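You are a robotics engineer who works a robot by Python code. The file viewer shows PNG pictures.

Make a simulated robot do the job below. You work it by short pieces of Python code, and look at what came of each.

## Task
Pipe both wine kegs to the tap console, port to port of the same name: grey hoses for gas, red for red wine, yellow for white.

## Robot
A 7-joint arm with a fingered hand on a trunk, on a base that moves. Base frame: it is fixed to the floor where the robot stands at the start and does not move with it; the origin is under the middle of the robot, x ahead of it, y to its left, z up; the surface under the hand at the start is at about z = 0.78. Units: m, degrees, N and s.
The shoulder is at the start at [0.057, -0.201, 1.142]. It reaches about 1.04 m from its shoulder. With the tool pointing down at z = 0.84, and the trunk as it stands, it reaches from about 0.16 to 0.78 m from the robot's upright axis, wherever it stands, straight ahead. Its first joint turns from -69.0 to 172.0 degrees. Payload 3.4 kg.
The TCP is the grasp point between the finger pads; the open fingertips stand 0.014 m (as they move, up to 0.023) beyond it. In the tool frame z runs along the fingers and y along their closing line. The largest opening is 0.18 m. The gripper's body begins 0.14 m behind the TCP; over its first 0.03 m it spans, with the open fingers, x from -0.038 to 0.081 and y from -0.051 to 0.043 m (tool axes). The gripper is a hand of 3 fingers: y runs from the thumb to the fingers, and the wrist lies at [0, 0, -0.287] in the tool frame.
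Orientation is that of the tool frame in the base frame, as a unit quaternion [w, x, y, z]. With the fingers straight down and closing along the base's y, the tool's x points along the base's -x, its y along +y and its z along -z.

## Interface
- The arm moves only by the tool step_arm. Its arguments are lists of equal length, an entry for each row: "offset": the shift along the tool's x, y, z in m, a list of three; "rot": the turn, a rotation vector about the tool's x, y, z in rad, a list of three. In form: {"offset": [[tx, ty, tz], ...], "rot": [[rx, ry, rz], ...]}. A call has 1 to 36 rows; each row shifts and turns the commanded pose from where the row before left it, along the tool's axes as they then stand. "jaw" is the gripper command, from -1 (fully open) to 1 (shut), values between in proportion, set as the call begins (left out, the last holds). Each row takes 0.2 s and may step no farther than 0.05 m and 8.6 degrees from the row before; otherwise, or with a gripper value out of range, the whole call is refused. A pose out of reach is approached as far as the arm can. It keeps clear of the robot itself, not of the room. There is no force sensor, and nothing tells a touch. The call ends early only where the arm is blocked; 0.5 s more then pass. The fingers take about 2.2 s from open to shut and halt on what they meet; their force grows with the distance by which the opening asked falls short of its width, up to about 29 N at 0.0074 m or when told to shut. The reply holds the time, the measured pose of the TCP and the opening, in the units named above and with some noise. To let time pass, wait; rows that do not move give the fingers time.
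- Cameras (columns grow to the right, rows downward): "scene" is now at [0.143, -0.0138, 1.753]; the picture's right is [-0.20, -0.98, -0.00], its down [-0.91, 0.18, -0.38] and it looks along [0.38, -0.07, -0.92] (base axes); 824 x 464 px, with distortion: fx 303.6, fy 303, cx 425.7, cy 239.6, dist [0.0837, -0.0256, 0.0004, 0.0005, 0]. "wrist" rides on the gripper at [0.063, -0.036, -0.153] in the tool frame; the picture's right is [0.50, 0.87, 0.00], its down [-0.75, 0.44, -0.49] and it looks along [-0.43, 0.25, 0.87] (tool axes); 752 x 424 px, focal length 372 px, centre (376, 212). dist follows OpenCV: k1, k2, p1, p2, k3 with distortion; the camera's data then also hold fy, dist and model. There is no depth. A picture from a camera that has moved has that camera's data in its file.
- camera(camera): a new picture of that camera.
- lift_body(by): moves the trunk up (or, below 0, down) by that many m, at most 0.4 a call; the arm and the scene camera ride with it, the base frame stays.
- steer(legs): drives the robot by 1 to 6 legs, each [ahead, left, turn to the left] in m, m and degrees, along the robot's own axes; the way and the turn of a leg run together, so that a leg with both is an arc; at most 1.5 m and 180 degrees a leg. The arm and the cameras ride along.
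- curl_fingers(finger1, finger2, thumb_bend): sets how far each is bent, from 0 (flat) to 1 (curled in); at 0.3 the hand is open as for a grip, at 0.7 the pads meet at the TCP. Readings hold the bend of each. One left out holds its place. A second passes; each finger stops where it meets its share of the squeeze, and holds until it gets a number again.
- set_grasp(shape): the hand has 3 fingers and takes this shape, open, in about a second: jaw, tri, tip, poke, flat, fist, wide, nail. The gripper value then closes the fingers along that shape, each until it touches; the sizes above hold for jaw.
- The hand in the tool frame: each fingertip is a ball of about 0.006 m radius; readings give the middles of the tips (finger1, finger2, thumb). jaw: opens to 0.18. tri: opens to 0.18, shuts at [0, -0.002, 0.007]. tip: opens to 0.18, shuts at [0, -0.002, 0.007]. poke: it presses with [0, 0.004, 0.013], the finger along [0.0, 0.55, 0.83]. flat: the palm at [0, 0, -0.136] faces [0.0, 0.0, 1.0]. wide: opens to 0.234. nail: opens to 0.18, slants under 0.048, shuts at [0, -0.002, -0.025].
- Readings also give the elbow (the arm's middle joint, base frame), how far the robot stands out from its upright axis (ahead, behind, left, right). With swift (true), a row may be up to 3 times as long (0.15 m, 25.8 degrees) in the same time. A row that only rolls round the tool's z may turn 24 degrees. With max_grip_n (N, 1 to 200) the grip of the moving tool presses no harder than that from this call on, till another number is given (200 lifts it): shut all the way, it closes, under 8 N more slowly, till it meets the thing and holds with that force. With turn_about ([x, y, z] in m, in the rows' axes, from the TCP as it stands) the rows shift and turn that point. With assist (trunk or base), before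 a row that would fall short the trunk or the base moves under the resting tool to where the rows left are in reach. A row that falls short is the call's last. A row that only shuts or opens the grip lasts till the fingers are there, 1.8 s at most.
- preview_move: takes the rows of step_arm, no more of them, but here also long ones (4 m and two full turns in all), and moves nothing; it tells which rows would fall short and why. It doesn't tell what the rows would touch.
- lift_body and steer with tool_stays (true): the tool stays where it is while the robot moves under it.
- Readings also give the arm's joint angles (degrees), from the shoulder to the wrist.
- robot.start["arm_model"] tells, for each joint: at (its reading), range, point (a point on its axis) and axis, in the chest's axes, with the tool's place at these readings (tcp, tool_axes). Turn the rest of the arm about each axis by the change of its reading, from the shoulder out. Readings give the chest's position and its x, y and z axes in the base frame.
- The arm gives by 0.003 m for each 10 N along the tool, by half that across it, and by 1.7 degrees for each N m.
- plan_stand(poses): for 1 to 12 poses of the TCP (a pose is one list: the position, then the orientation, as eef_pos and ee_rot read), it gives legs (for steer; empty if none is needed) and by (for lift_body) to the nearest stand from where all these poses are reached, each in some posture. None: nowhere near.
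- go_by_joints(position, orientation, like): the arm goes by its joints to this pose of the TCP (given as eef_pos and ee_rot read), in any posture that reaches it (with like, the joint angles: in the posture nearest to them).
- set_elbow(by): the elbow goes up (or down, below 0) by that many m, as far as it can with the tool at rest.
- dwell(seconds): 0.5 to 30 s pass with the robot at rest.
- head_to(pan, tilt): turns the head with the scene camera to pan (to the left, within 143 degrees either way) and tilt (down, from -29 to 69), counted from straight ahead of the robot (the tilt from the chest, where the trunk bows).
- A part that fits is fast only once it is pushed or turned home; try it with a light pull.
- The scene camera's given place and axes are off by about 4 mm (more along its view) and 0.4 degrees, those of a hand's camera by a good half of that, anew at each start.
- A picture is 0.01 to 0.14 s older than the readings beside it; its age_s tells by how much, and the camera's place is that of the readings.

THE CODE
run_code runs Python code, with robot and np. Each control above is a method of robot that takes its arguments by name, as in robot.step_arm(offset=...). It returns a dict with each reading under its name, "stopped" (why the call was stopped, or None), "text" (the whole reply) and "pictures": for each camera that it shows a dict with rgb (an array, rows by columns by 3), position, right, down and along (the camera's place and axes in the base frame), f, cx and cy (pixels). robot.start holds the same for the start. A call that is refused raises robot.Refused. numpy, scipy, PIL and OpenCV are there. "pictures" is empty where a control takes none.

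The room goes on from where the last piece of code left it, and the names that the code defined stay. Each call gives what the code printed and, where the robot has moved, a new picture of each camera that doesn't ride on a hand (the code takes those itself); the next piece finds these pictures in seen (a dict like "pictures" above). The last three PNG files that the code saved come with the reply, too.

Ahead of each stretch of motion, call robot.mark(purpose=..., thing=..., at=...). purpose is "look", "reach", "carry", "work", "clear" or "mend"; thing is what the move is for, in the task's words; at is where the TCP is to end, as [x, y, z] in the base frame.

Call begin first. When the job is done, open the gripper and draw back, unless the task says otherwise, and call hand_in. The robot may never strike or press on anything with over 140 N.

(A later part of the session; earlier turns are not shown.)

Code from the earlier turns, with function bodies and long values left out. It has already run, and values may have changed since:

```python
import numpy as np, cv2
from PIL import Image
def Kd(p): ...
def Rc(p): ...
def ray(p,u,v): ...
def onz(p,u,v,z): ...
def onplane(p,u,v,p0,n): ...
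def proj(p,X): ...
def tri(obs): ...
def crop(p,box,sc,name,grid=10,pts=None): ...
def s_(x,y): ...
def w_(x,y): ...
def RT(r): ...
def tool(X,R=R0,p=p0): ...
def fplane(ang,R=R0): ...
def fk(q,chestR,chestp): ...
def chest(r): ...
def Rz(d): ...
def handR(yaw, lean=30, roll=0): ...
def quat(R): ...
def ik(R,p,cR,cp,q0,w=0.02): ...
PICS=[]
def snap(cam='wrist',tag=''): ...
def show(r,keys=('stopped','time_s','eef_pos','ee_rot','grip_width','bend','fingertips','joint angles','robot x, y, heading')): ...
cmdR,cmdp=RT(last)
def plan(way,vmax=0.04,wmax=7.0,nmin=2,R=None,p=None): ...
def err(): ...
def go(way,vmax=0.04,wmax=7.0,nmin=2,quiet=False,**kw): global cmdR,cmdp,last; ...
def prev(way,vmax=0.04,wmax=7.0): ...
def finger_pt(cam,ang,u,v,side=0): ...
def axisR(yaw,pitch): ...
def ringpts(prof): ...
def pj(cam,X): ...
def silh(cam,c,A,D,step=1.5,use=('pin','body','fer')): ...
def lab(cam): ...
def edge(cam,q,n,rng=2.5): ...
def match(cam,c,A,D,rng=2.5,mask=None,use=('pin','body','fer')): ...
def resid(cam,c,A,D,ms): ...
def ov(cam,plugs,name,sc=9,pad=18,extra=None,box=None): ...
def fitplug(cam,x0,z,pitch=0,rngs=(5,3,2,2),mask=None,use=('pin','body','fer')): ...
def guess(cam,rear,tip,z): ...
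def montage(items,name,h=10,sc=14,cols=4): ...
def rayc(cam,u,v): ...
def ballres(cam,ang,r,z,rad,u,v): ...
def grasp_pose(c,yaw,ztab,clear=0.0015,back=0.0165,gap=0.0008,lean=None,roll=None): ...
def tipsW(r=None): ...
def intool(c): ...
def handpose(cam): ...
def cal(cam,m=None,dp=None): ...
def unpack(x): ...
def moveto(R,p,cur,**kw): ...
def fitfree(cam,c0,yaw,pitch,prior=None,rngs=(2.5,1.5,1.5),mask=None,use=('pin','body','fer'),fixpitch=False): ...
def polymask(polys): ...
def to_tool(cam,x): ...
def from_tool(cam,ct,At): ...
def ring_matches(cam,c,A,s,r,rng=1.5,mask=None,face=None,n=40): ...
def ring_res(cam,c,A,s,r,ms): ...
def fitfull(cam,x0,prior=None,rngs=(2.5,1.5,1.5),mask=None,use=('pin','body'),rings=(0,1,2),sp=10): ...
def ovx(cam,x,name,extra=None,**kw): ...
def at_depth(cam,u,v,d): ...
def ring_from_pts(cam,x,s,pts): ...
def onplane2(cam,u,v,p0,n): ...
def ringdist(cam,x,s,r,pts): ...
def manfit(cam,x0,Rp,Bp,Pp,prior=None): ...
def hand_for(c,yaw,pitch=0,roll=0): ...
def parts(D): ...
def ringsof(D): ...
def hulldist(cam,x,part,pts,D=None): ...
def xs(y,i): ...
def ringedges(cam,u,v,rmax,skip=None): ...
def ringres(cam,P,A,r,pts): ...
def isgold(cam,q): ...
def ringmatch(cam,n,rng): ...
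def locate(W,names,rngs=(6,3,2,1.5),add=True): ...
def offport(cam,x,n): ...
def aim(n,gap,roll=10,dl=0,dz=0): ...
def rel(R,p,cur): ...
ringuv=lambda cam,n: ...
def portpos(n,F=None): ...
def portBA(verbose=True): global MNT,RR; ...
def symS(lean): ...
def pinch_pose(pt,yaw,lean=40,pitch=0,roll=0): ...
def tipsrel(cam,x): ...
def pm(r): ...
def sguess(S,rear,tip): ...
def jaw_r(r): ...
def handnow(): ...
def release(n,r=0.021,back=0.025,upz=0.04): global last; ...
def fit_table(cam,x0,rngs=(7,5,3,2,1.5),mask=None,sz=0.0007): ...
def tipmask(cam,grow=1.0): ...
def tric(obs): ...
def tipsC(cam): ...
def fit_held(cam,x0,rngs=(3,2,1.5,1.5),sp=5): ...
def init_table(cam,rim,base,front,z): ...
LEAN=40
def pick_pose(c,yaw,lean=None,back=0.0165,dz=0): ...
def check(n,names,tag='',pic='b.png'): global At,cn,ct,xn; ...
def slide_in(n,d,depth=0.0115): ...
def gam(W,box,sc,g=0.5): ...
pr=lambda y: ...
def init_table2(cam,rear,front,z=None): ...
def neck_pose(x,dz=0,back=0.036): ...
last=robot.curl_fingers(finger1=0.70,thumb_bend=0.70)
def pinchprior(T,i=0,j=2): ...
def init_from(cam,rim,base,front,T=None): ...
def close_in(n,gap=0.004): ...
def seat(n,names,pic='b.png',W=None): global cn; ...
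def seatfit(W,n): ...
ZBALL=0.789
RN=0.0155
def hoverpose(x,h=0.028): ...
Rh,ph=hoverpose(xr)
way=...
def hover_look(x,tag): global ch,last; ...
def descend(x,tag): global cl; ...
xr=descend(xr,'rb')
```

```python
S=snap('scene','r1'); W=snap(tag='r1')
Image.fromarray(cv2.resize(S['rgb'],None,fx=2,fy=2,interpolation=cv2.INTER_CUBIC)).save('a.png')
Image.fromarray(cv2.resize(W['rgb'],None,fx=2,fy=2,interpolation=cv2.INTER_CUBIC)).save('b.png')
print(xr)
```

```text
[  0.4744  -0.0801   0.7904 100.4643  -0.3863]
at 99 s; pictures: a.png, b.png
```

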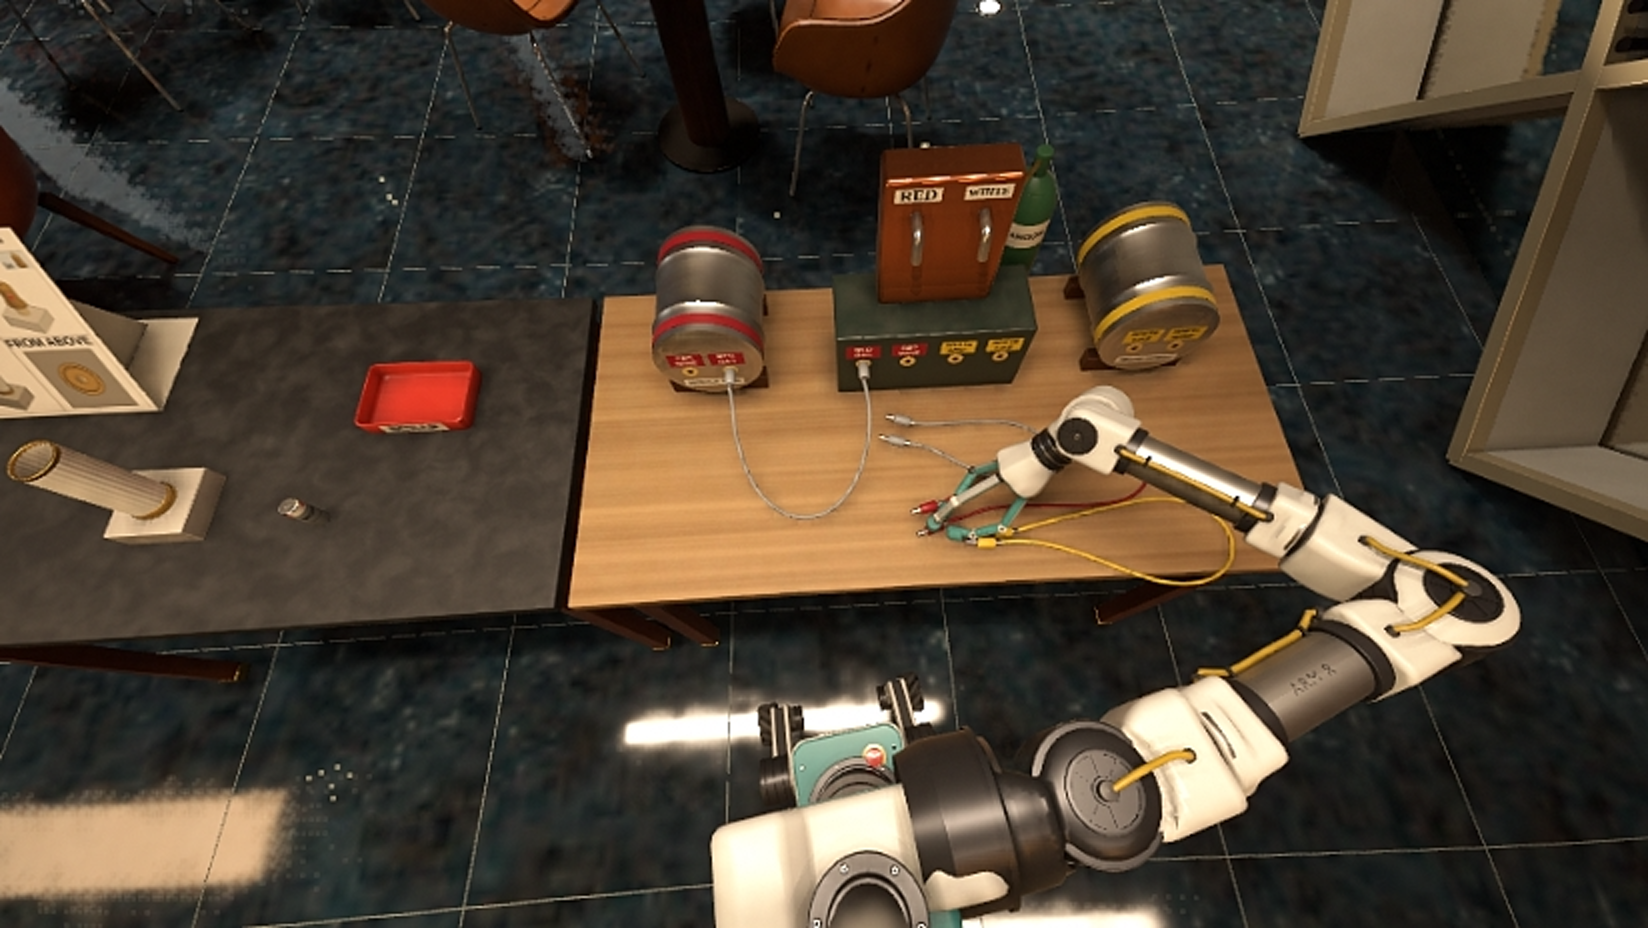

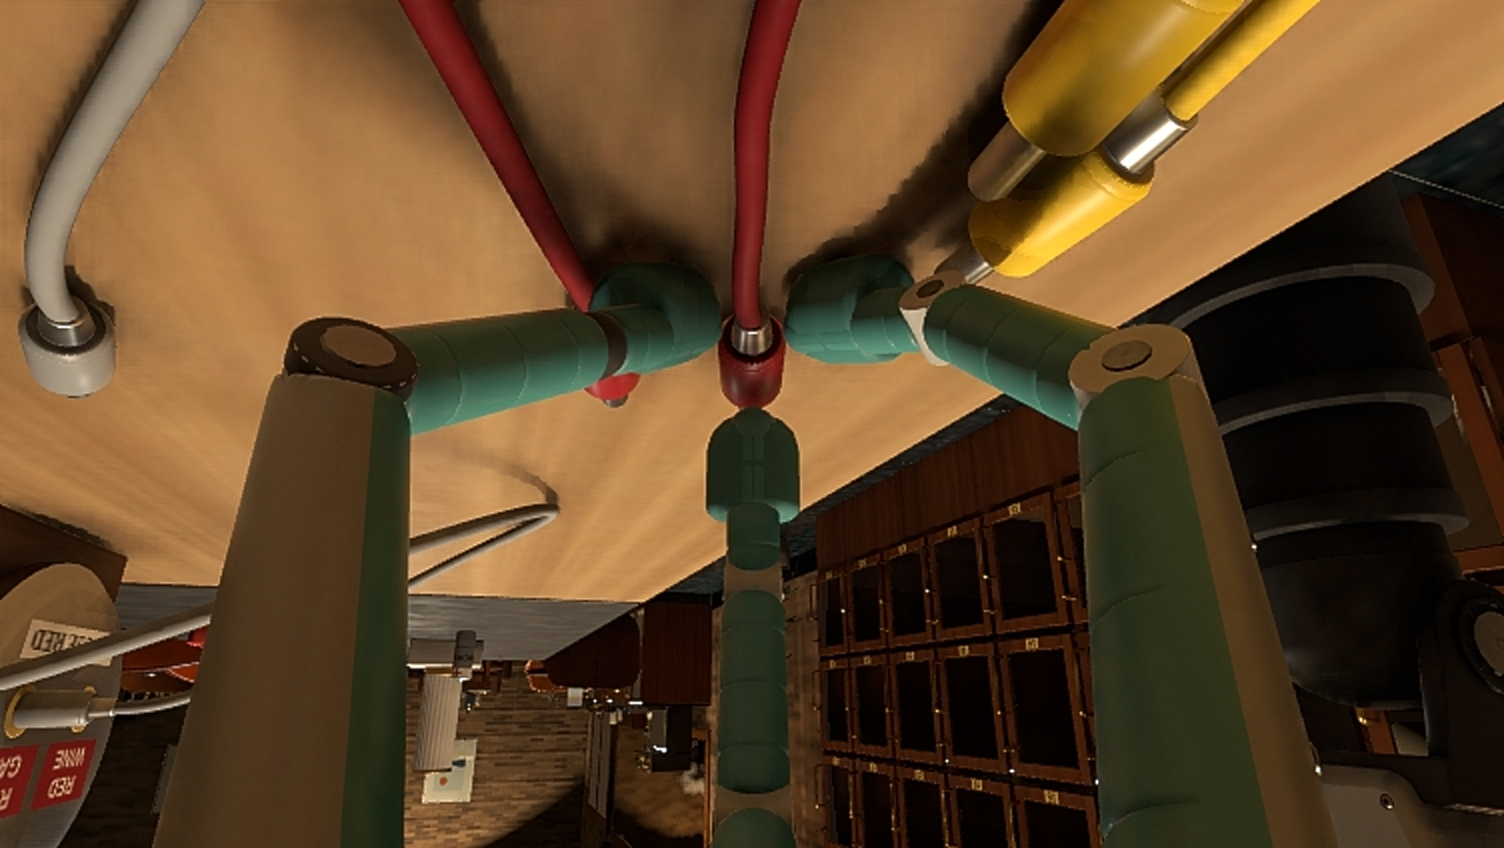

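```python
robot.mark(purpose='reach',thing='red hose, first plug',at=list(last['eef_pos']))
last=robot.curl_fingers(finger1=0.70,thumb_bend=0.70)
show(last)
W=snap(tag='rb closed'); c=cal(W)
xg=fit_held(c,xr,rngs=(4,3,2,1.5)); print(xg[0],xg[2],round(xg[3],2),tipsrel(c,xg[0]).tolist())
ovx(c,xg[0],'a.png',pad=30,sc=10)
Image.fromarray(gam(W,(325,115,425,225),9,0.6)).save('b.png')
```

```text
{'stopped': None, 'time_s': 100.7, 'eef_pos': [0.4805, -0.1143, 0.8006], 'ee_rot': [0.141, -0.545, 0.766, 0.312], 'grip_width': 0.0001, 'bend': [0.69, 0.64, 0.7], 'fingertips': [[0.005, 0.0062, 0.0086], [-0.0178, 0.0108, 0.0077], [-0.0002, -0.008, 0.0063]], 'joint angles': [92.2, 81.5, -97.5, 122.9, 120.7, -62.8, -131.6], 'robot x, y, heading': [0.0576, 0.1174, -0.1]}
[ 0.4751 -0.0808  0.7944 98.2331  6.7048] 21 0.56 [[-29.6, 7.6, 3.0], [-11.4, 0.9, 15.8], [-32.4, -7.5, 3.4]]
at 101 s; pictures: scene, a.png, b.png
```

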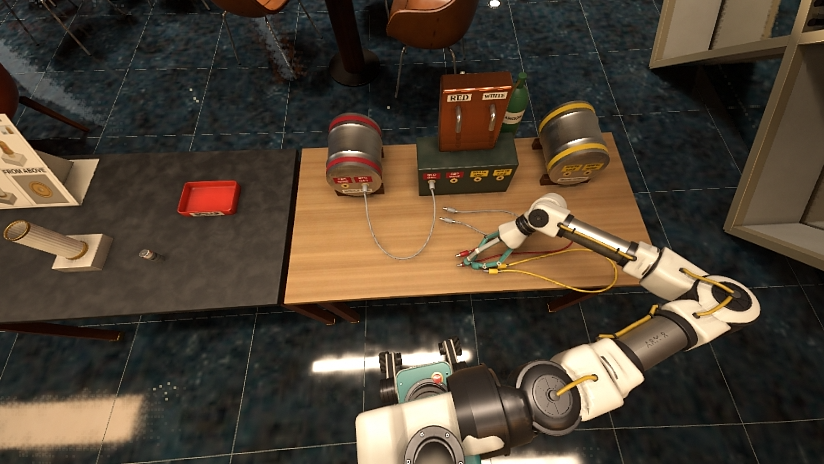

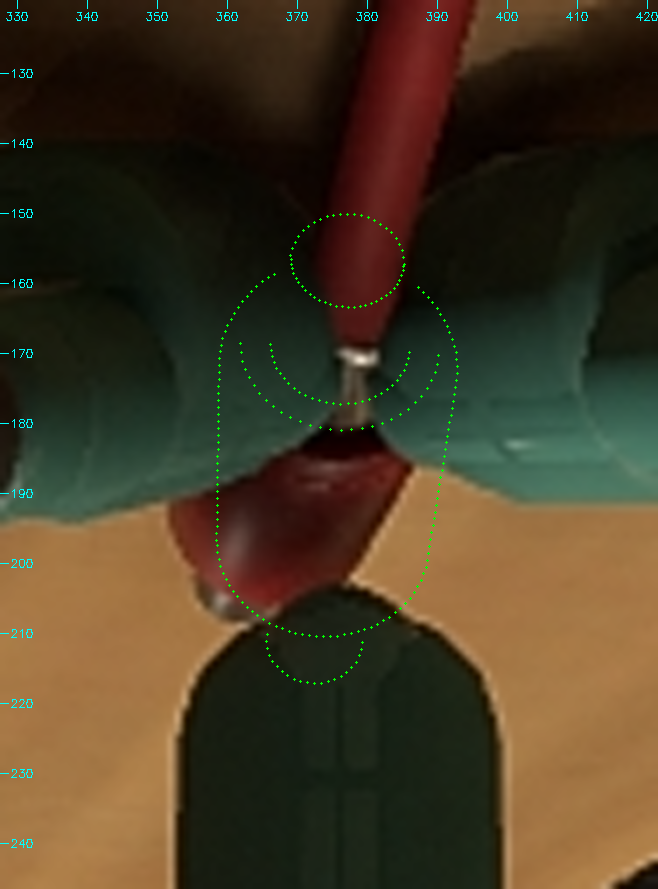

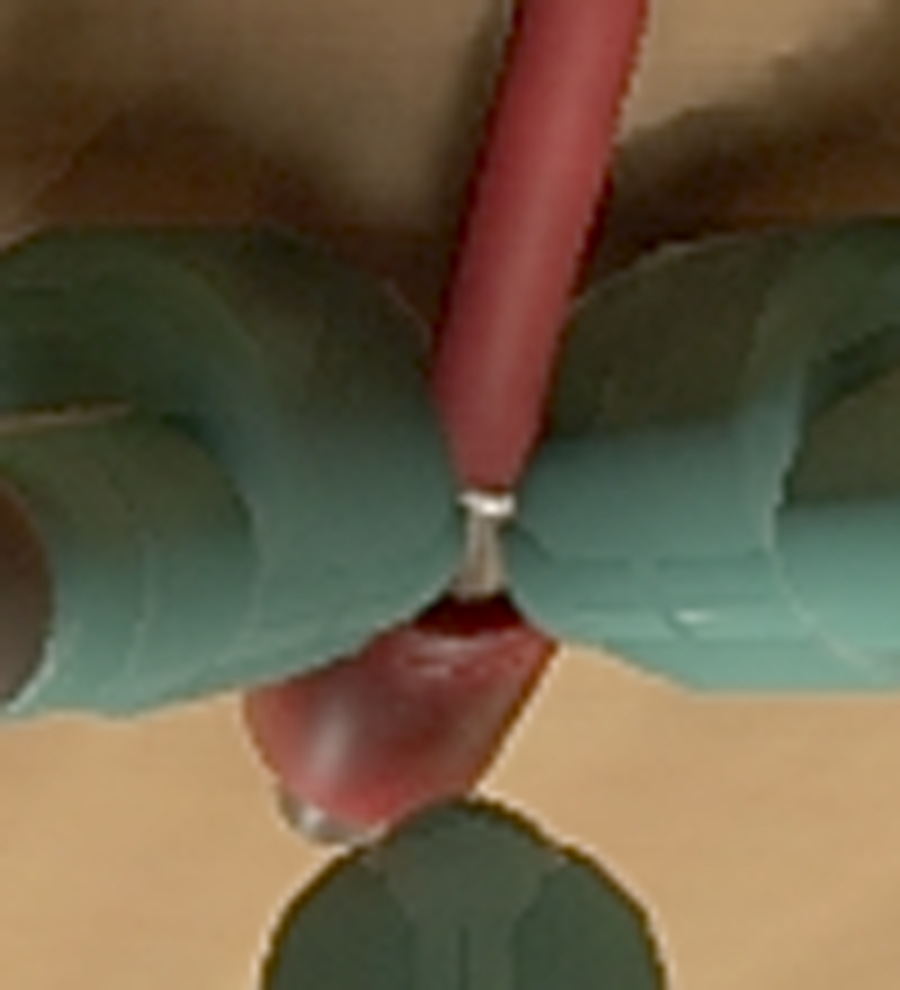

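```python
for k,v in globals().copy().items():
    if isinstance(v,list) and len(v)>5 and isinstance(v[0],(dict,tuple)): print(k,len(v),type(v[0]))
```

```text
h 13 <class 'tuple'>
PICS 56 <class 'dict'>
BALL 12 <class 'tuple'>
BALL3 17 <class 'tuple'>
SB 8 <class 'tuple'>
SP 8 <class 'tuple'>
ms 68 <class 'tuple'>
OBS 31 <class 'tuple'>
B7 8 <class 'tuple'>
Bq 8 <class 'tuple'>
Bp 9 <class 'tuple'>
at 101 s; pictures: none, as the robot has not moved
```

```python
for i,p in enumerate(PICS): print(i,p['cam'],p['tag'])
sel=[i for i,p in enumerate(PICS) if p['cam']=='wrist'][-16:]
ims=[]
for i in sel:
    im=gam(PICS[i],(335,130,415,225),4,0.6).copy(); cv2.putText(im,str(i)+' '+PICS[i]['tag'],(3,14),0,0.5,(255,255,0),1); ims.append(im)
Image.fromarray(np.vstack([np.hstack(ims[i:i+4]) for i in range(0,16,4)])).save('a.png')
```

```text
0 wrist start
1 wrist after steer
2 wrist pre a
3 scene 
4 wrist low a
5 wrist lower a
6 wrist grip a
7 wrist lift a
8 wrist pre con rgas
9 wrist near c0
10 wrist half c0
11 wrist home c0
12 wrist regrip c0
13 wrist pinch c0
14 wrist push c0
15 wrist push2 c0
16 wrist pull c0
17 scene 
18 wrist released c0
19 wrist hover b
20 wrist low b
21 wrist low b2
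22 wrist low b3
23 wrist grip b
24 wrist lift b
25 wrist after slip
26 wrist low b4
27 wrist grip b2
28 wrist lift b2
29 wrist near k1
30 wrist k1
31 wrist k1
32 wrist k1
33 wrist laid b
34 wrist open b
35 wrist above b
36 wrist hover neck
37 wrist low neck
38 wrist low neck2
39 wrist grip neck
40 wrist lift neck
41 wrist lift neck2
42 wrist k1
43 wrist k1
44 wrist seat k1
45 wrist seat k1
46 wrist seat k1
47 wrist seat k1
48 wrist seat k1
49 wrist seat k1
50 scene 
51 wrist hover rb
52 wrist low rb
53 scene r1
54 wrist r1
55 wrist rb closed
at 101 s; pictures: a.png
```

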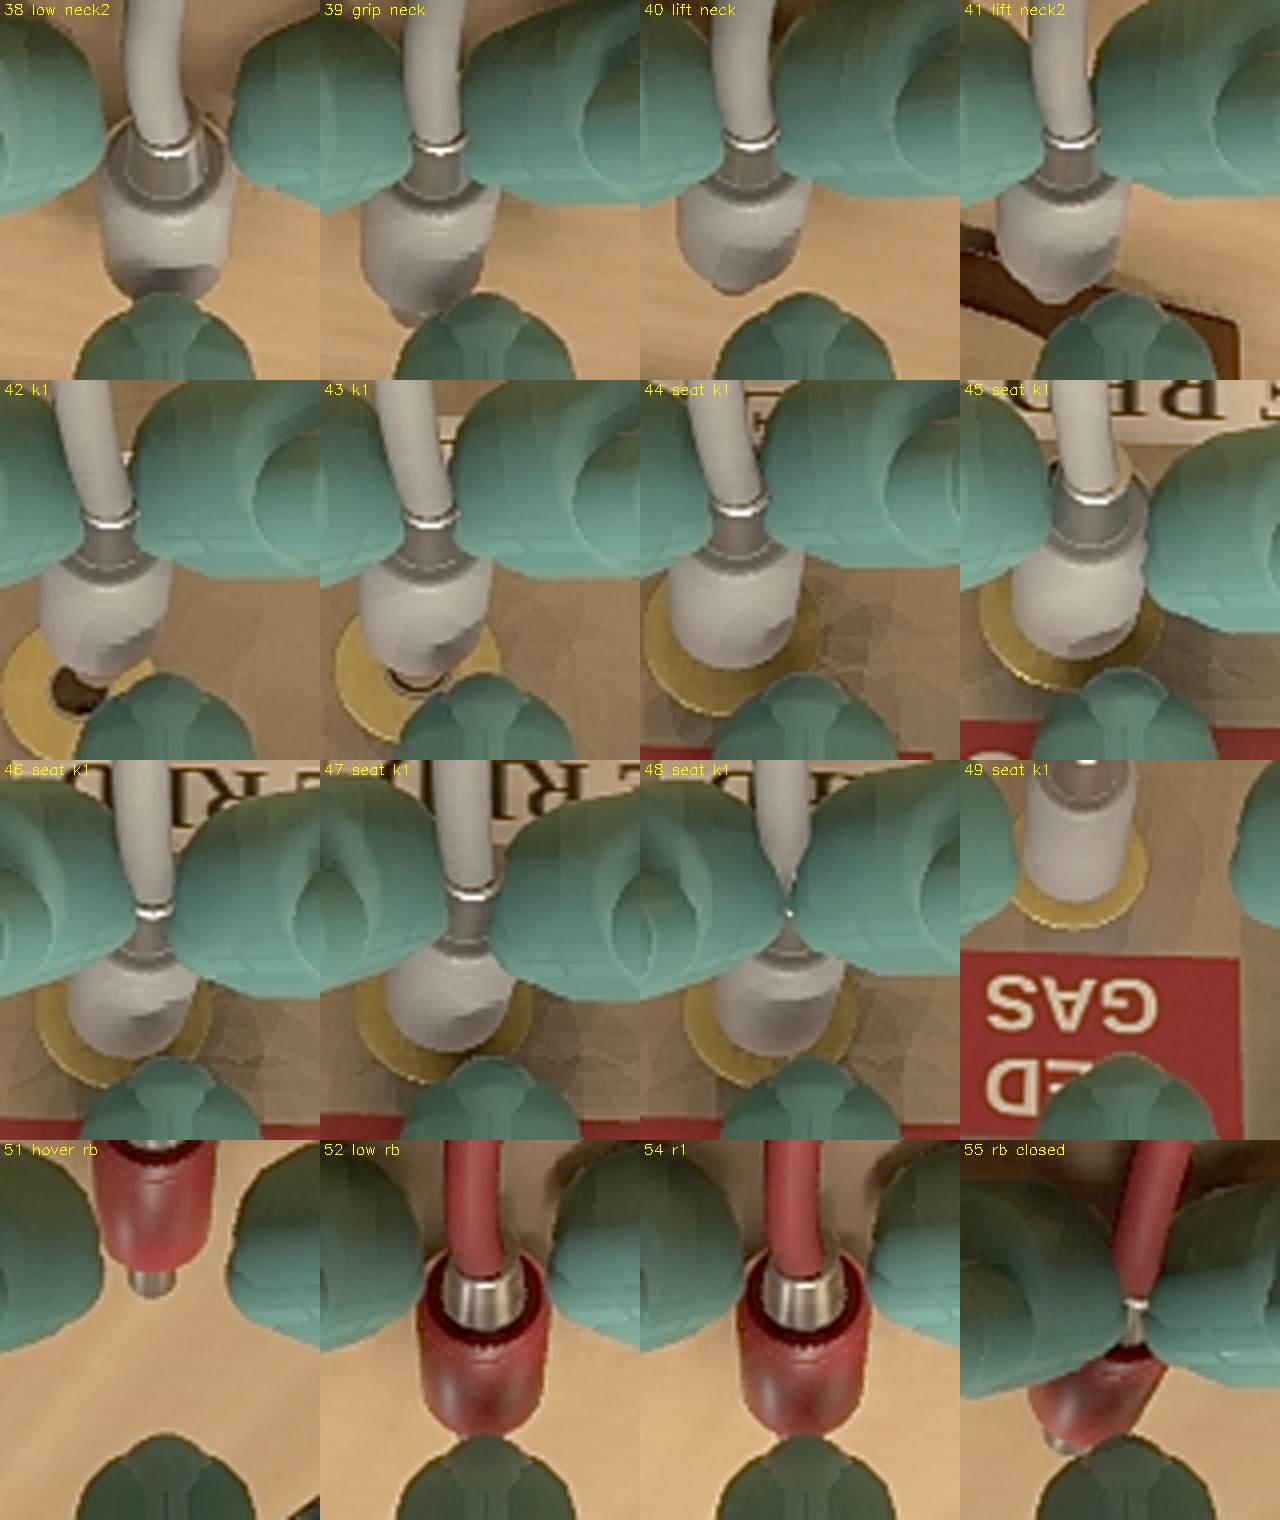

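```python
robot.mark(purpose='mend',thing='red hose, first plug: grip lower on its collar',at=(np.array(last['eef_pos'])-[0,0,0.002]).tolist())
last=robot.curl_fingers(finger1=0.662,thumb_bend=0.662)
show(last)
W=snap(tag='rb reopened'); cl=cal(W)
best=None; mk=tipmask(cl)
for dy in (0,-6,-12,-18):
    x0=xr.copy(); piv=xr[:3]-axisR(xr[3],0)[:,0]*0.03; x0[3]+=dy; x0[:3]=piv+axisR(x0[3],0)[:,0]*0.03
    try: xf=fit_table(cl,x0,rngs=(5,4,3,2,1.5),mask=mk,sz=0.0007)
    except Exception as e: print(e); continue
    print(dy,xf[0],xf[2],round(xf[3],2),tipsrel(cl,xf[0]).tolist())
    sc=xf[2]*(1-xf[3])
    if best is None or sc>best[0]: best=(sc,xf)
x2=best[1][0]; print(tipsC(cl))
ovx(cl,x2,'a.png',pad=30,sc=9)
Image.fromarray(gam(W,(325,115,425,225),9,0.6)).save('b.png')
```

```text
{'stopped': None, 'time_s': 101.8, 'eef_pos': [0.4805, -0.1143, 0.8006], 'ee_rot': [0.141, -0.545, 0.766, 0.312], 'grip_width': 0.0121, 'bend': [0.66, 0.64, 0.66], 'fingertips': [[0.013, 0.0076, 0.0072], [-0.0178, 0.0108, 0.0077], [-0.0006, -0.0154, 0.0082]], 'joint angles': [92.2, 81.5, -97.5, 122.9, 120.6, -62.8, -131.6], 'robot x, y, heading': [0.0576, 0.1174, -0.1]}
0 [ 0.4781 -0.0786  0.7905 92.2079 -0.1205] 110 0.55 [[-38.9, 11.8, 0.4], [-15.3, 2.6, 18.2], [-34.0, -14.5, -0.2]]
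-6 [ 0.4781 -0.0782  0.7904 91.7866 -0.4158] 118 0.58 [[-39.4, 11.5, 0.3], [-15.8, 2.5, 18.3], [-34.3, -14.7, -0.3]]
-12 [ 0.4781 -0.0786  0.7905 91.8923 -0.5026] 118 0.5 [[-39.0, 11.6, 0.2], [-15.5, 2.5, 18.1], [-34.0, -14.7, -0.5]]
-18 [ 0.4803 -0.0778  0.7883 87.9007 -0.0895] 78 0.7 [[-40.6, 11.0, 2.6], [-16.4, 3.6, 20.4], [-33.8, -14.8, 2.0]]
[[ 0.4678 -0.1179  0.791 ]
 [ 0.4761 -0.094   0.8088]
 [ 0.4939 -0.112   0.7903]]
at 102 s; pictures: scene, a.png, b.png
```

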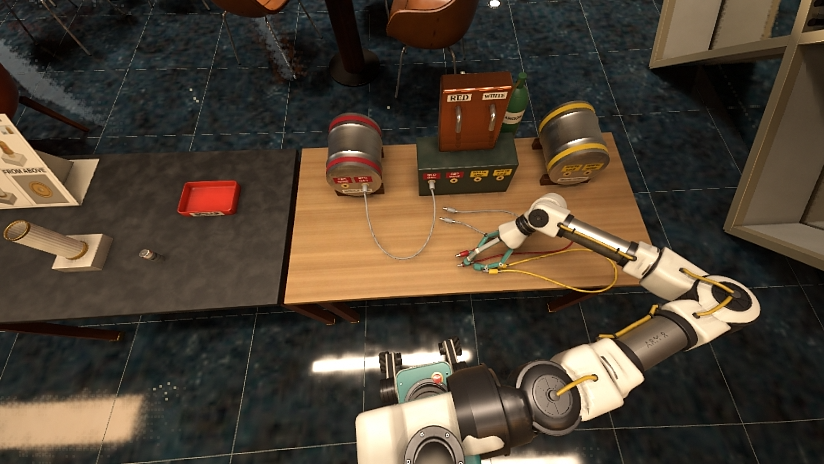

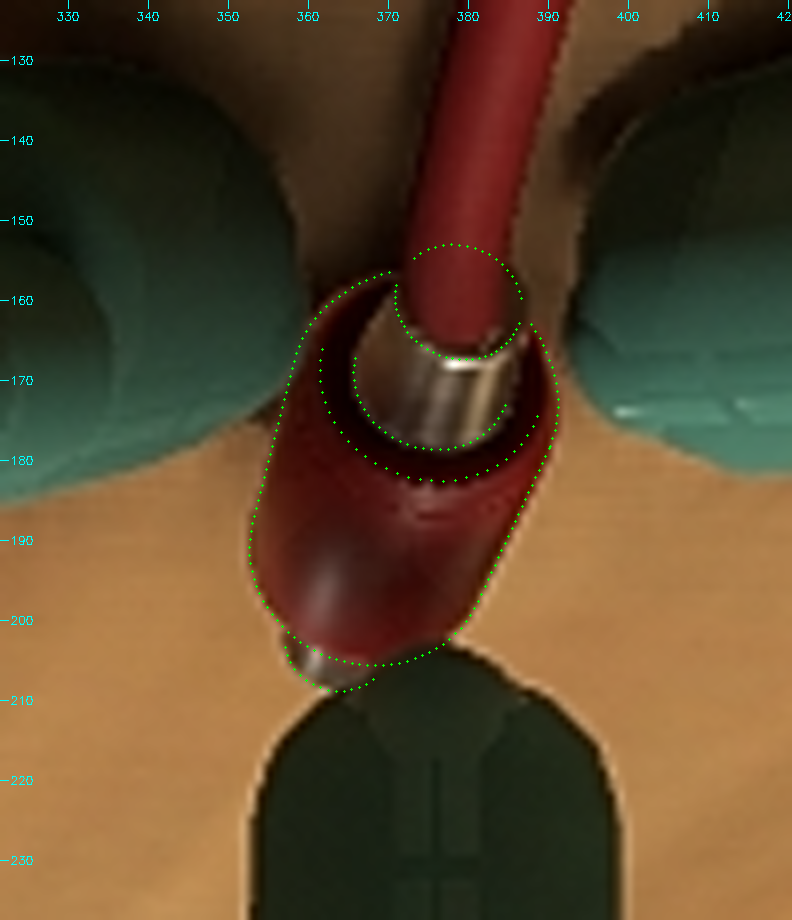

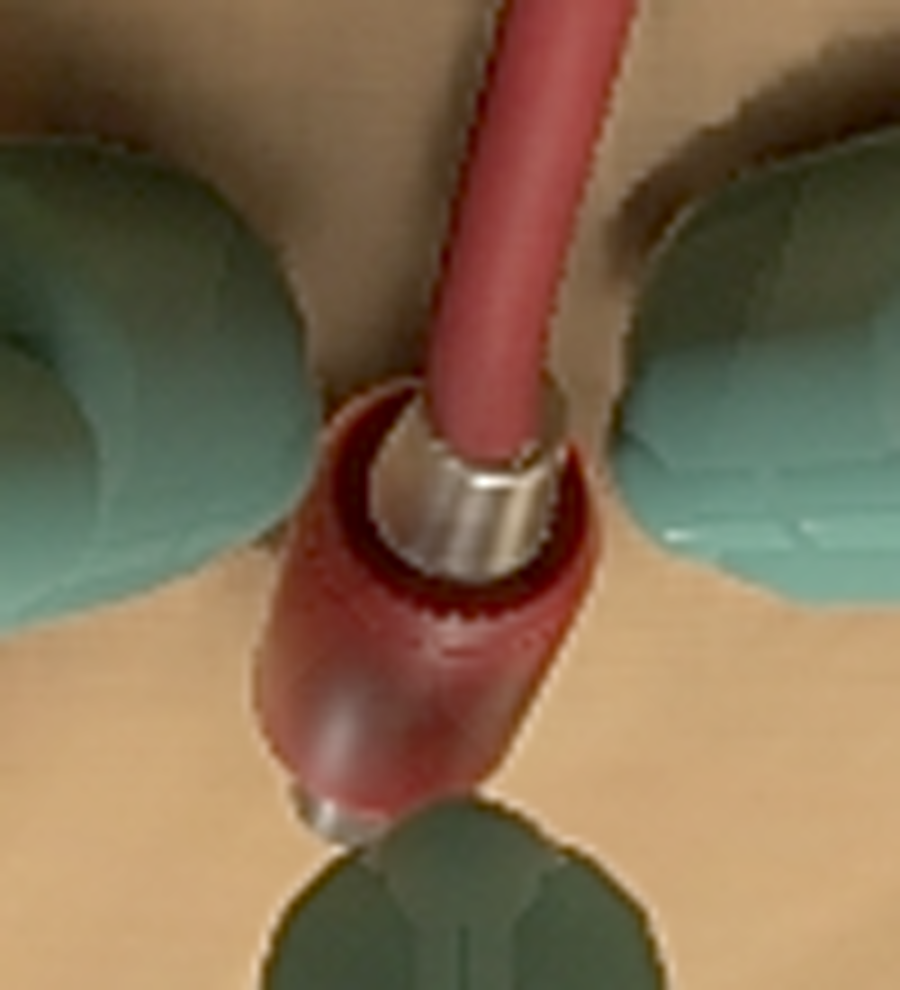

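```python
T0=np.array([[0.013,0.008,0.0075],[-0.0178,0.0108,0.0077],[0,-0.0148,0.0075]])
for i in (37,38,52,56):
    c=cal(PICS[i]); T=T0@c['R'].T+c['p']; Fw=c['R']@symS(LEAN)[:,0]; yw=np.degrees(np.arctan2(Fw[1],Fw[0]))
    best=None
    for dy in (0,-8):
      for da in(-0.002,0.002):
        x0=np.r_[((T[0]+T[2])/2+Rz(yw+dy)[:,0]*(0.0356+da))[:2],0.79,yw+dy,0]
        try: xf=fitfull(c,x0,prior=lambda y:[(y[2]-0.7897)/0.003],rngs=(5,4,3,2,1.5),mask=tipmask(c),sp=0.5)
        except Exception as e: continue
        sc=xf[2]*(1-xf[3])
        if best is None or sc>best[0]: best=(sc,xf)
    xf=best[1]; print(i,PICS[i]['tag'],xf[0],xf[2],round(xf[3],2),'ballz',T[:,2].round(4),((T-xf[0][:3])@axisR(*xf[0][3:])*1000).round(1).tolist())
print(ZBALL,RN,LEAN)
```

```text
37 low neck [ 0.701   0.2088  0.7886 27.153  -0.4819] 107 0.49 ballz [0.7881 0.806  0.788 ] [[-33.6, 13.3, -0.8], [-12.1, 0.4, 17.3], [-33.6, -13.0, -0.9]]
38 low neck2 [ 0.7002  0.2089  0.7894 27.0842 -0.3228] 111 0.49 ballz [0.7881 0.8061 0.788 ] [[-34.8, 13.2, -1.5], [-13.2, 0.4, 16.6], [-34.7, -13.0, -1.6]]
52 low rb [  0.4746  -0.0811   0.7908 100.549   -0.4481] 113 0.42 ballz [0.7911 0.809  0.7909] [[-34.8, 13.5, 0.0], [-13.3, 0.6, 18.1], [-34.7, -12.8, -0.1]]
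56 rb reopened [ 0.4785 -0.0811  0.7915 91.8698 -0.8842] 116 0.41 ballz [0.7909 0.8088 0.7907] [[-36.2, 12.3, -1.1], [-13.0, 2.9, 17.1], [-32.1, -13.6, -1.2]]
0.789 0.0155 40
at 102 s; pictures: none, as the robot has not moved
```

```python
x3=np.array([0.4782,-0.0795,0.7908,91.9,0])
Rg,pg=neck_pose(x3,dz=0.0002,back=0.0362); cur=(cl['R'],cl['p'])
print((pg-cl['p'])*1000)
go([rel(Rg,pg,cur)],vmax=0.005,wmax=3)
last=robot.curl_fingers(finger1=0.677,thumb_bend=0.677)
show(last)
W=snap(tag='rb low2'); cl=cal(W)
xf=fitfull(cl,x3,prior=lambda y:[(y[2]-0.7905)/0.001],rngs=(4,3,2,1.5),mask=tipmask(cl),sp=0.5)
print(xf[0],xf[2],round(xf[3],2),tipsrel(cl,xf[0]).tolist(),tipsC(cl)[:,2])
ovx(cl,xf[0],'a.png',pad=30,sc=9)
```

```text
[-1.1333  0.1564 -1.7351]
rows 6 t 103.7 pos [0.479, -0.116, 0.7978] err mm,deg [-0.97 -0.73  0.1 ] [-0.06  0.27 -0.08] q [91.0, 85.9, -97.8, 127.9, 116.2, -56.4, -122.8] w 0.0119
{'stopped': None, 'time_s': 104.8, 'eef_pos': [0.4784, -0.1154, 0.7985], 'ee_rot': [0.166, -0.481, 0.807, 0.298], 'grip_width': 0.0081, 'bend': [0.67, 0.64, 0.67], 'fingertips': [[0.0117, 0.0061, 0.0081], [-0.0178, 0.0108, 0.0077], [-0.0004, -0.0128, 0.0073]], 'joint angles': [91.0, 85.9, -97.9, 127.9, 116.1, -56.4, -122.8], 'robot x, y, heading': [0.0576, 0.1174, -0.1]}
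[ 0.4772 -0.0802  0.7908 91.3366 -0.2338] 95 0.4 [[-35.8, 10.7, -3.4], [-14.7, 0.1, 14.8], [-35.4, -11.8, -2.2]] [0.7875 0.8057 0.7887]
at 105 s; pictures: scene, a.png
```

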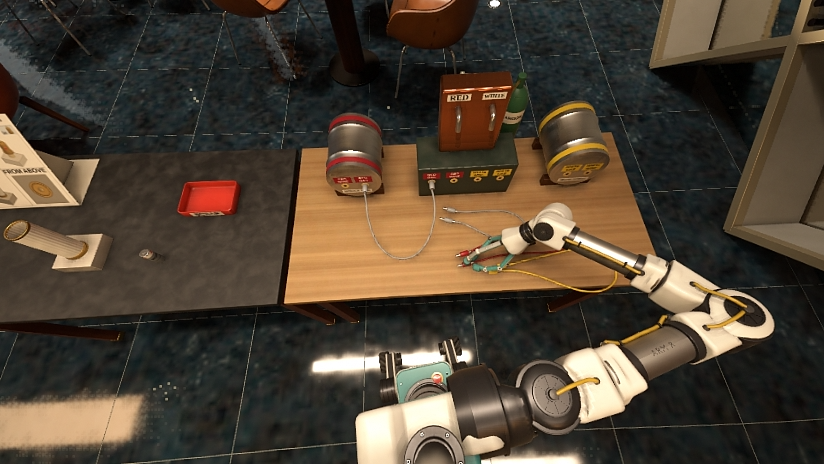

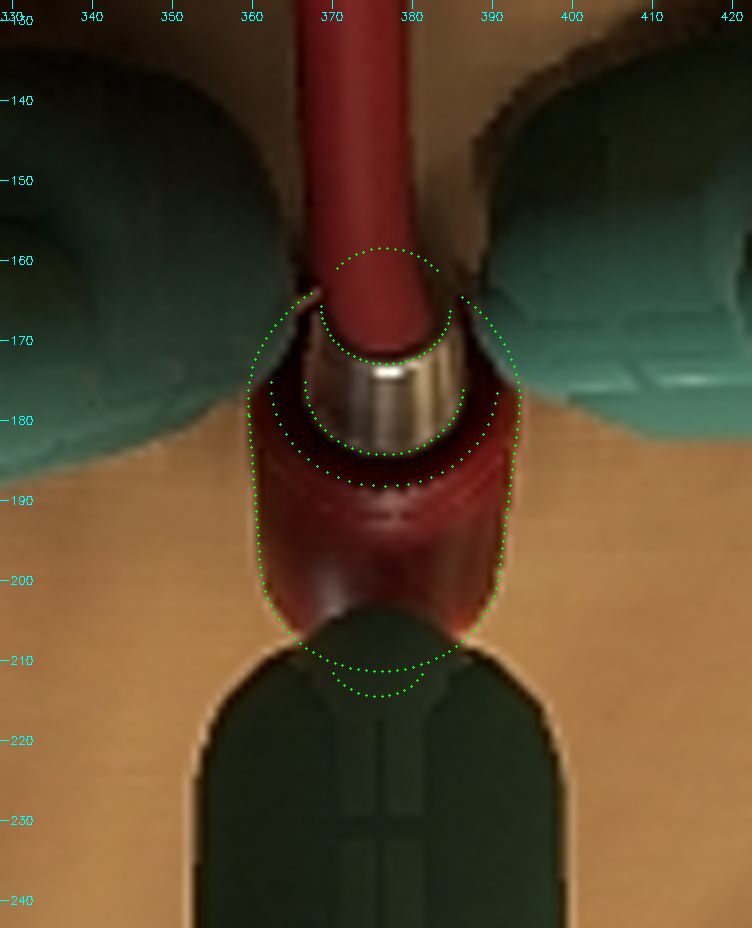

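```python
x3=xf[0]
last=robot.curl_fingers(finger1=0.70,thumb_bend=0.70)
show(last)
W=snap(tag='rb closed2'); c=cal(W)
xg=fit_held(c,x3,rngs=(4,3,2,1.5)); print(xg[0],xg[2],round(xg[3],2),tipsrel(c,xg[0]).tolist())
ovx(c,xg[0],'a.png',pad=30,sc=10)
```

```text
{'stopped': None, 'time_s': 106.8, 'eef_pos': [0.4785, -0.1151, 0.7984], 'ee_rot': [0.166, -0.481, 0.807, 0.298], 'grip_width': 0.0003, 'bend': [0.7, 0.64, 0.67], 'fingertips': [[0.0086, 0.0006, 0.0078], [-0.0178, 0.0108, 0.0077], [-0.0006, -0.0124, 0.0065]], 'joint angles': [91.0, 85.8, -97.9, 127.9, 116.1, -56.4, -122.8], 'robot x, y, heading': [0.0577, 0.1174, -0.1]}
[ 0.4777 -0.0794  0.7915 93.8117  1.6314] 42 0.86 [[-36.4, 6.3, -2.9], [-14.7, 1.1, 14.5], [-36.6, -9.6, -1.0]]
at 107 s; pictures: scene, a.png
```

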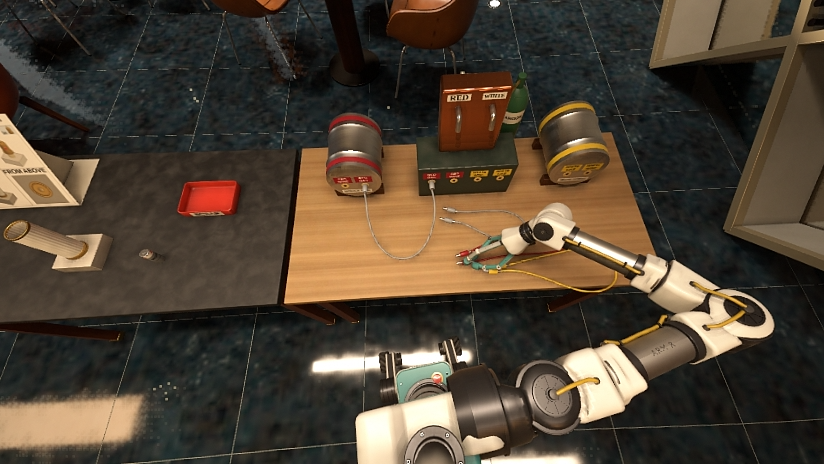

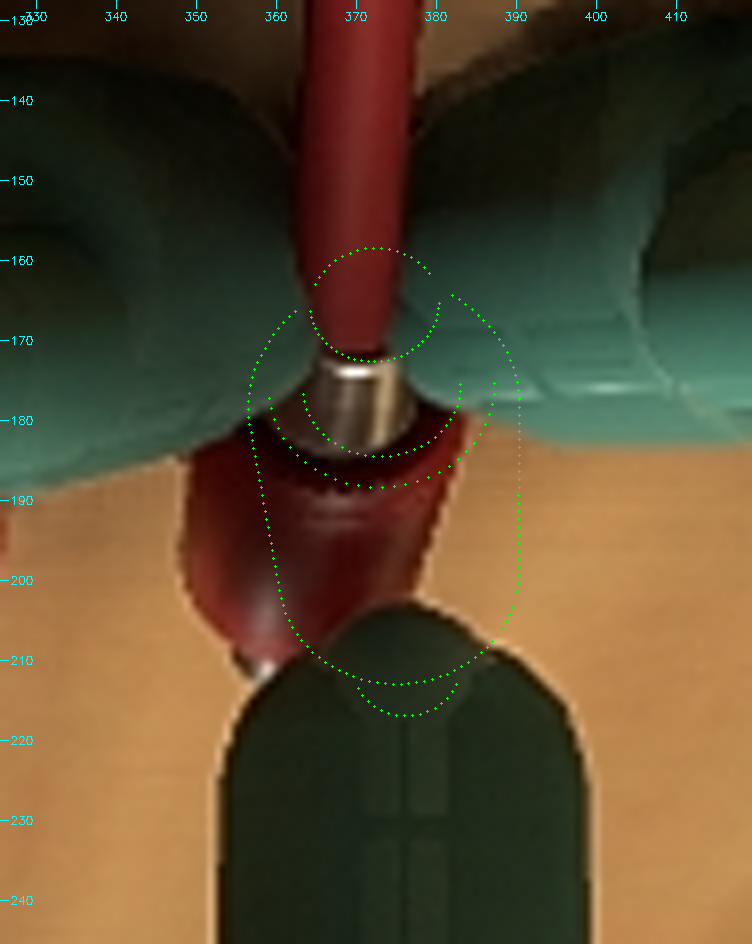

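```python
def pinchprior2(T,sl=1.0):
    def pr(y):
        B=(T-y[:3])@axisR(y[3],y[4])*1000; m=(B[0]+B[2])/2
        return [m[1]/sl,m[2]/1.5,(B[0,0]-B[2,0])/4.0,(m[0]+35)/2.0]
    return pr
x0=init_from(c,(369.5,172.5),(367.5,188.5),(360,211)); print(x0)
xg=fitfull(c,x0,prior=pinchprior2(tipsC(c)),rngs=(3,2,1.5,1.5),mask=tipmask(c),sp=5); print(xg[0],xg[2],round(xg[3],2),tipsrel(c,xg[0]).tolist())
ovx(c,xg[0],'a.png',pad=30,sc=10)
```

```text
[ 0.4841 -0.08    0.7908 85.1046  0.0049]
[ 0.4845 -0.0795  0.7905 85.3712 -0.5114] 76 0.38 [[-37.3, 7.7, -3.2], [-15.7, 5.7, 14.9], [-35.2, -8.0, -1.3]]
at 107 s; pictures: a.png
```

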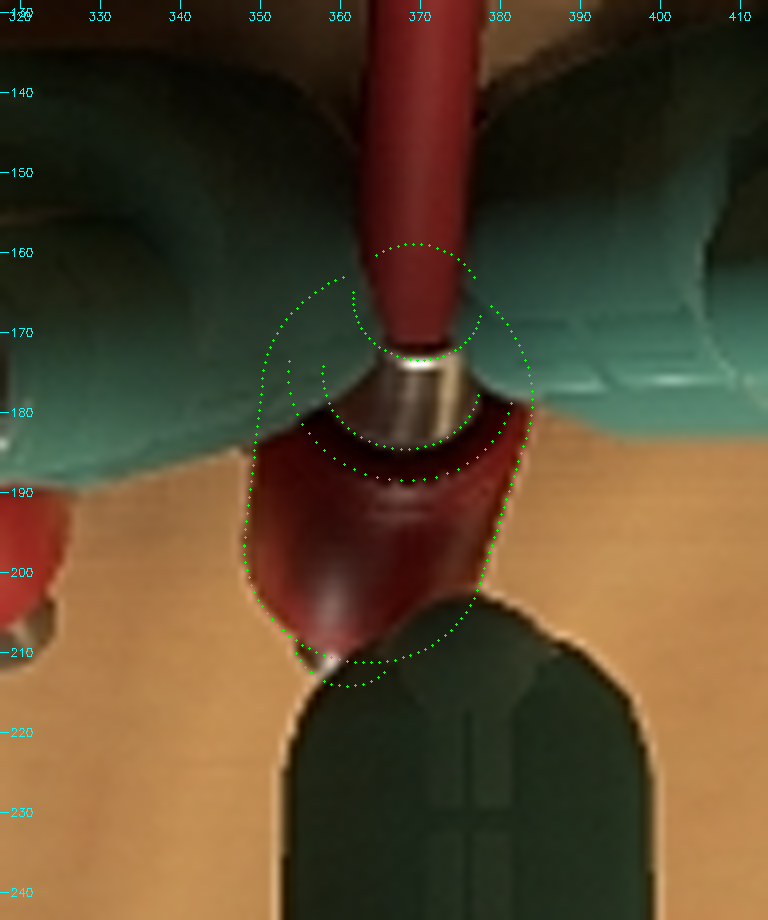

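```python
ct,At=to_tool(c,xg[0])
robot.mark(purpose='carry',thing='red hose, first plug, to the red keg RED WINE port',at=(portpos('k0')[0]-portpos('k0')[1][:,0]*0.07).tolist())
go([(cmdR,cmdp+[0,0,0.003])],vmax=0.003)
show(last)
last=robot.curl_fingers(finger1=0.70,thumb_bend=0.70); show(last)
W=snap(tag='rb lift0'); c=cal(W)
xg=fitfull(c,from_tool(c,ct,At),prior=pinchprior2(tipsC(c)),rngs=(4,3,2,1.5,1.5),mask=tipmask(c),sp=5); print(xg[0],xg[2],round(xg[3],2),tipsrel(c,xg[0]).tolist())
ovx(c,xg[0],'a.png',pad=30,sc=10)
```

```text
rows 3 t 107.6 pos [0.4797, -0.1157, 0.8] err mm,deg [-0.27 -0.43 -0.7 ] [-0.06  0.27 -0.08] q [91.1, 85.9, -97.6, 128.0, 116.2, -56.6, -122.5] w 0.0003
{'stopped': None, 'time_s': 107.6, 'eef_pos': [0.4797, -0.1157, 0.8], 'ee_rot': [0.166, -0.481, 0.807, 0.298], 'grip_width': 0.0003, 'bend': [0.7, 0.64, 0.67], 'fingertips': [[0.0086, 0.0006, 0.0078], [-0.0178, 0.0108, 0.0077], [-0.0006, -0.0124, 0.0065]], 'joint angles': [91.1, 85.9, -97.6, 128.0, 116.2, -56.6, -122.5], 'robot x, y, heading': [0.0576, 0.1174, -0.1]}
{'stopped': None, 'time_s': 108.5, 'eef_pos': [0.4797, -0.1157, 0.8001], 'ee_rot': [0.166, -0.481, 0.807, 0.298], 'grip_width': 0.0008, 'bend': [0.7, 0.64, 0.7], 'fingertips': [[0.004, 0.0073, 0.0051], [-0.0178, 0.0108, 0.0077], [0.0002, -0.007, 0.0081]], 'joint angles': [91.1, 85.9, -97.6, 128.0, 116.2, -56.6, -122.5], 'robot x, y, heading': [0.0577, 0.1174, -0.1]}
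[ 0.4837 -0.078   0.79   85.6087 -4.2118] 31 0.7 [[-35.7, 9.9, 4.1], [-18.3, 3.9, 16.6], [-34.9, -4.4, -0.7]]
at 109 s; pictures: scene, a.png
```

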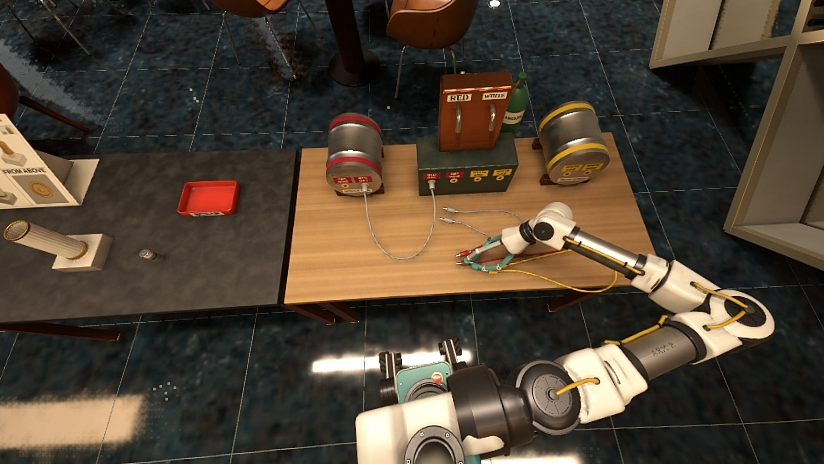

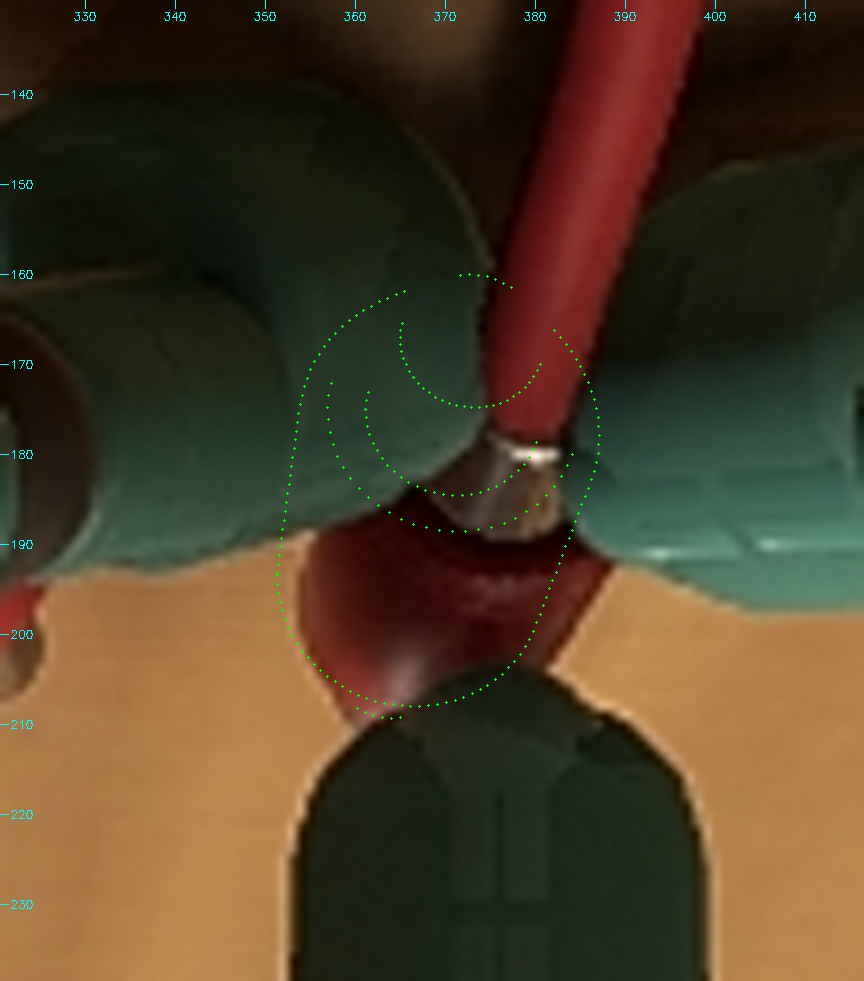

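```python
x0=init_from(c,(379.5,179.5),(375,194),(363,211))
xg=fitfull(c,x0,prior=pinchprior2(tipsC(c)),rngs=(3,2,1.5,1.5),mask=tipmask(c),sp=5); print(xg[0],xg[2],round(xg[3],2),tipsrel(c,xg[0]).tolist())
ct,At=to_tool(c,xg[0]); ovx(c,xg[0],'b.png',pad=30,sc=10)
go([(cmdR,cmdp+[0,0,0.035])],vmax=0.012); show(last)
W=snap(tag='rb lift'); c=cal(W)
xg=fitfull(c,from_tool(c,ct,At),prior=pinchprior2(tipsC(c)),rngs=(5,4,3,2,1.5,1.5),mask=tipmask(c),sp=5); print(xg[0],xg[2],round(xg[3],2),tipsrel(c,xg[0]).tolist())
ovx(c,xg[0],'a.png',pad=30,sc=10)
```

```text
[ 0.4825 -0.0779  0.7921 82.534  -4.8473] 49 0.33 [[-36.0, 6.8, 1.5], [-18.4, 1.8, 14.2], [-34.3, -7.4, -3.2]]
rows 4 t 110.1 pos [0.4801, -0.1135, 0.8367] err mm,deg [0.13 1.77 1.  ] [-0.06  0.27 -0.08] q [93.4, 87.1, -93.9, 129.4, 118.6, -60.7, -119.9] w 0.0008
{'stopped': None, 'time_s': 110.1, 'eef_pos': [0.4801, -0.1135, 0.8367], 'ee_rot': [0.166, -0.481, 0.807, 0.298], 'grip_width': 0.0008, 'bend': [0.7, 0.64, 0.7], 'fingertips': [[0.004, 0.0073, 0.0051], [-0.0178, 0.0108, 0.0077], [0.0002, -0.007, 0.0081]], 'joint angles': [93.4, 87.1, -93.9, 129.4, 118.6, -60.7, -119.9], 'robot x, y, heading': [0.0576, 0.1174, -0.1]}
[ 0.483  -0.0765  0.8287 82.5168 -4.5307] 49 0.35 [[-36.2, 6.9, 1.7], [-18.6, 1.9, 14.3], [-34.6, -7.3, -3.0]]
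at 110 s; pictures: scene, b.png, a.png
```

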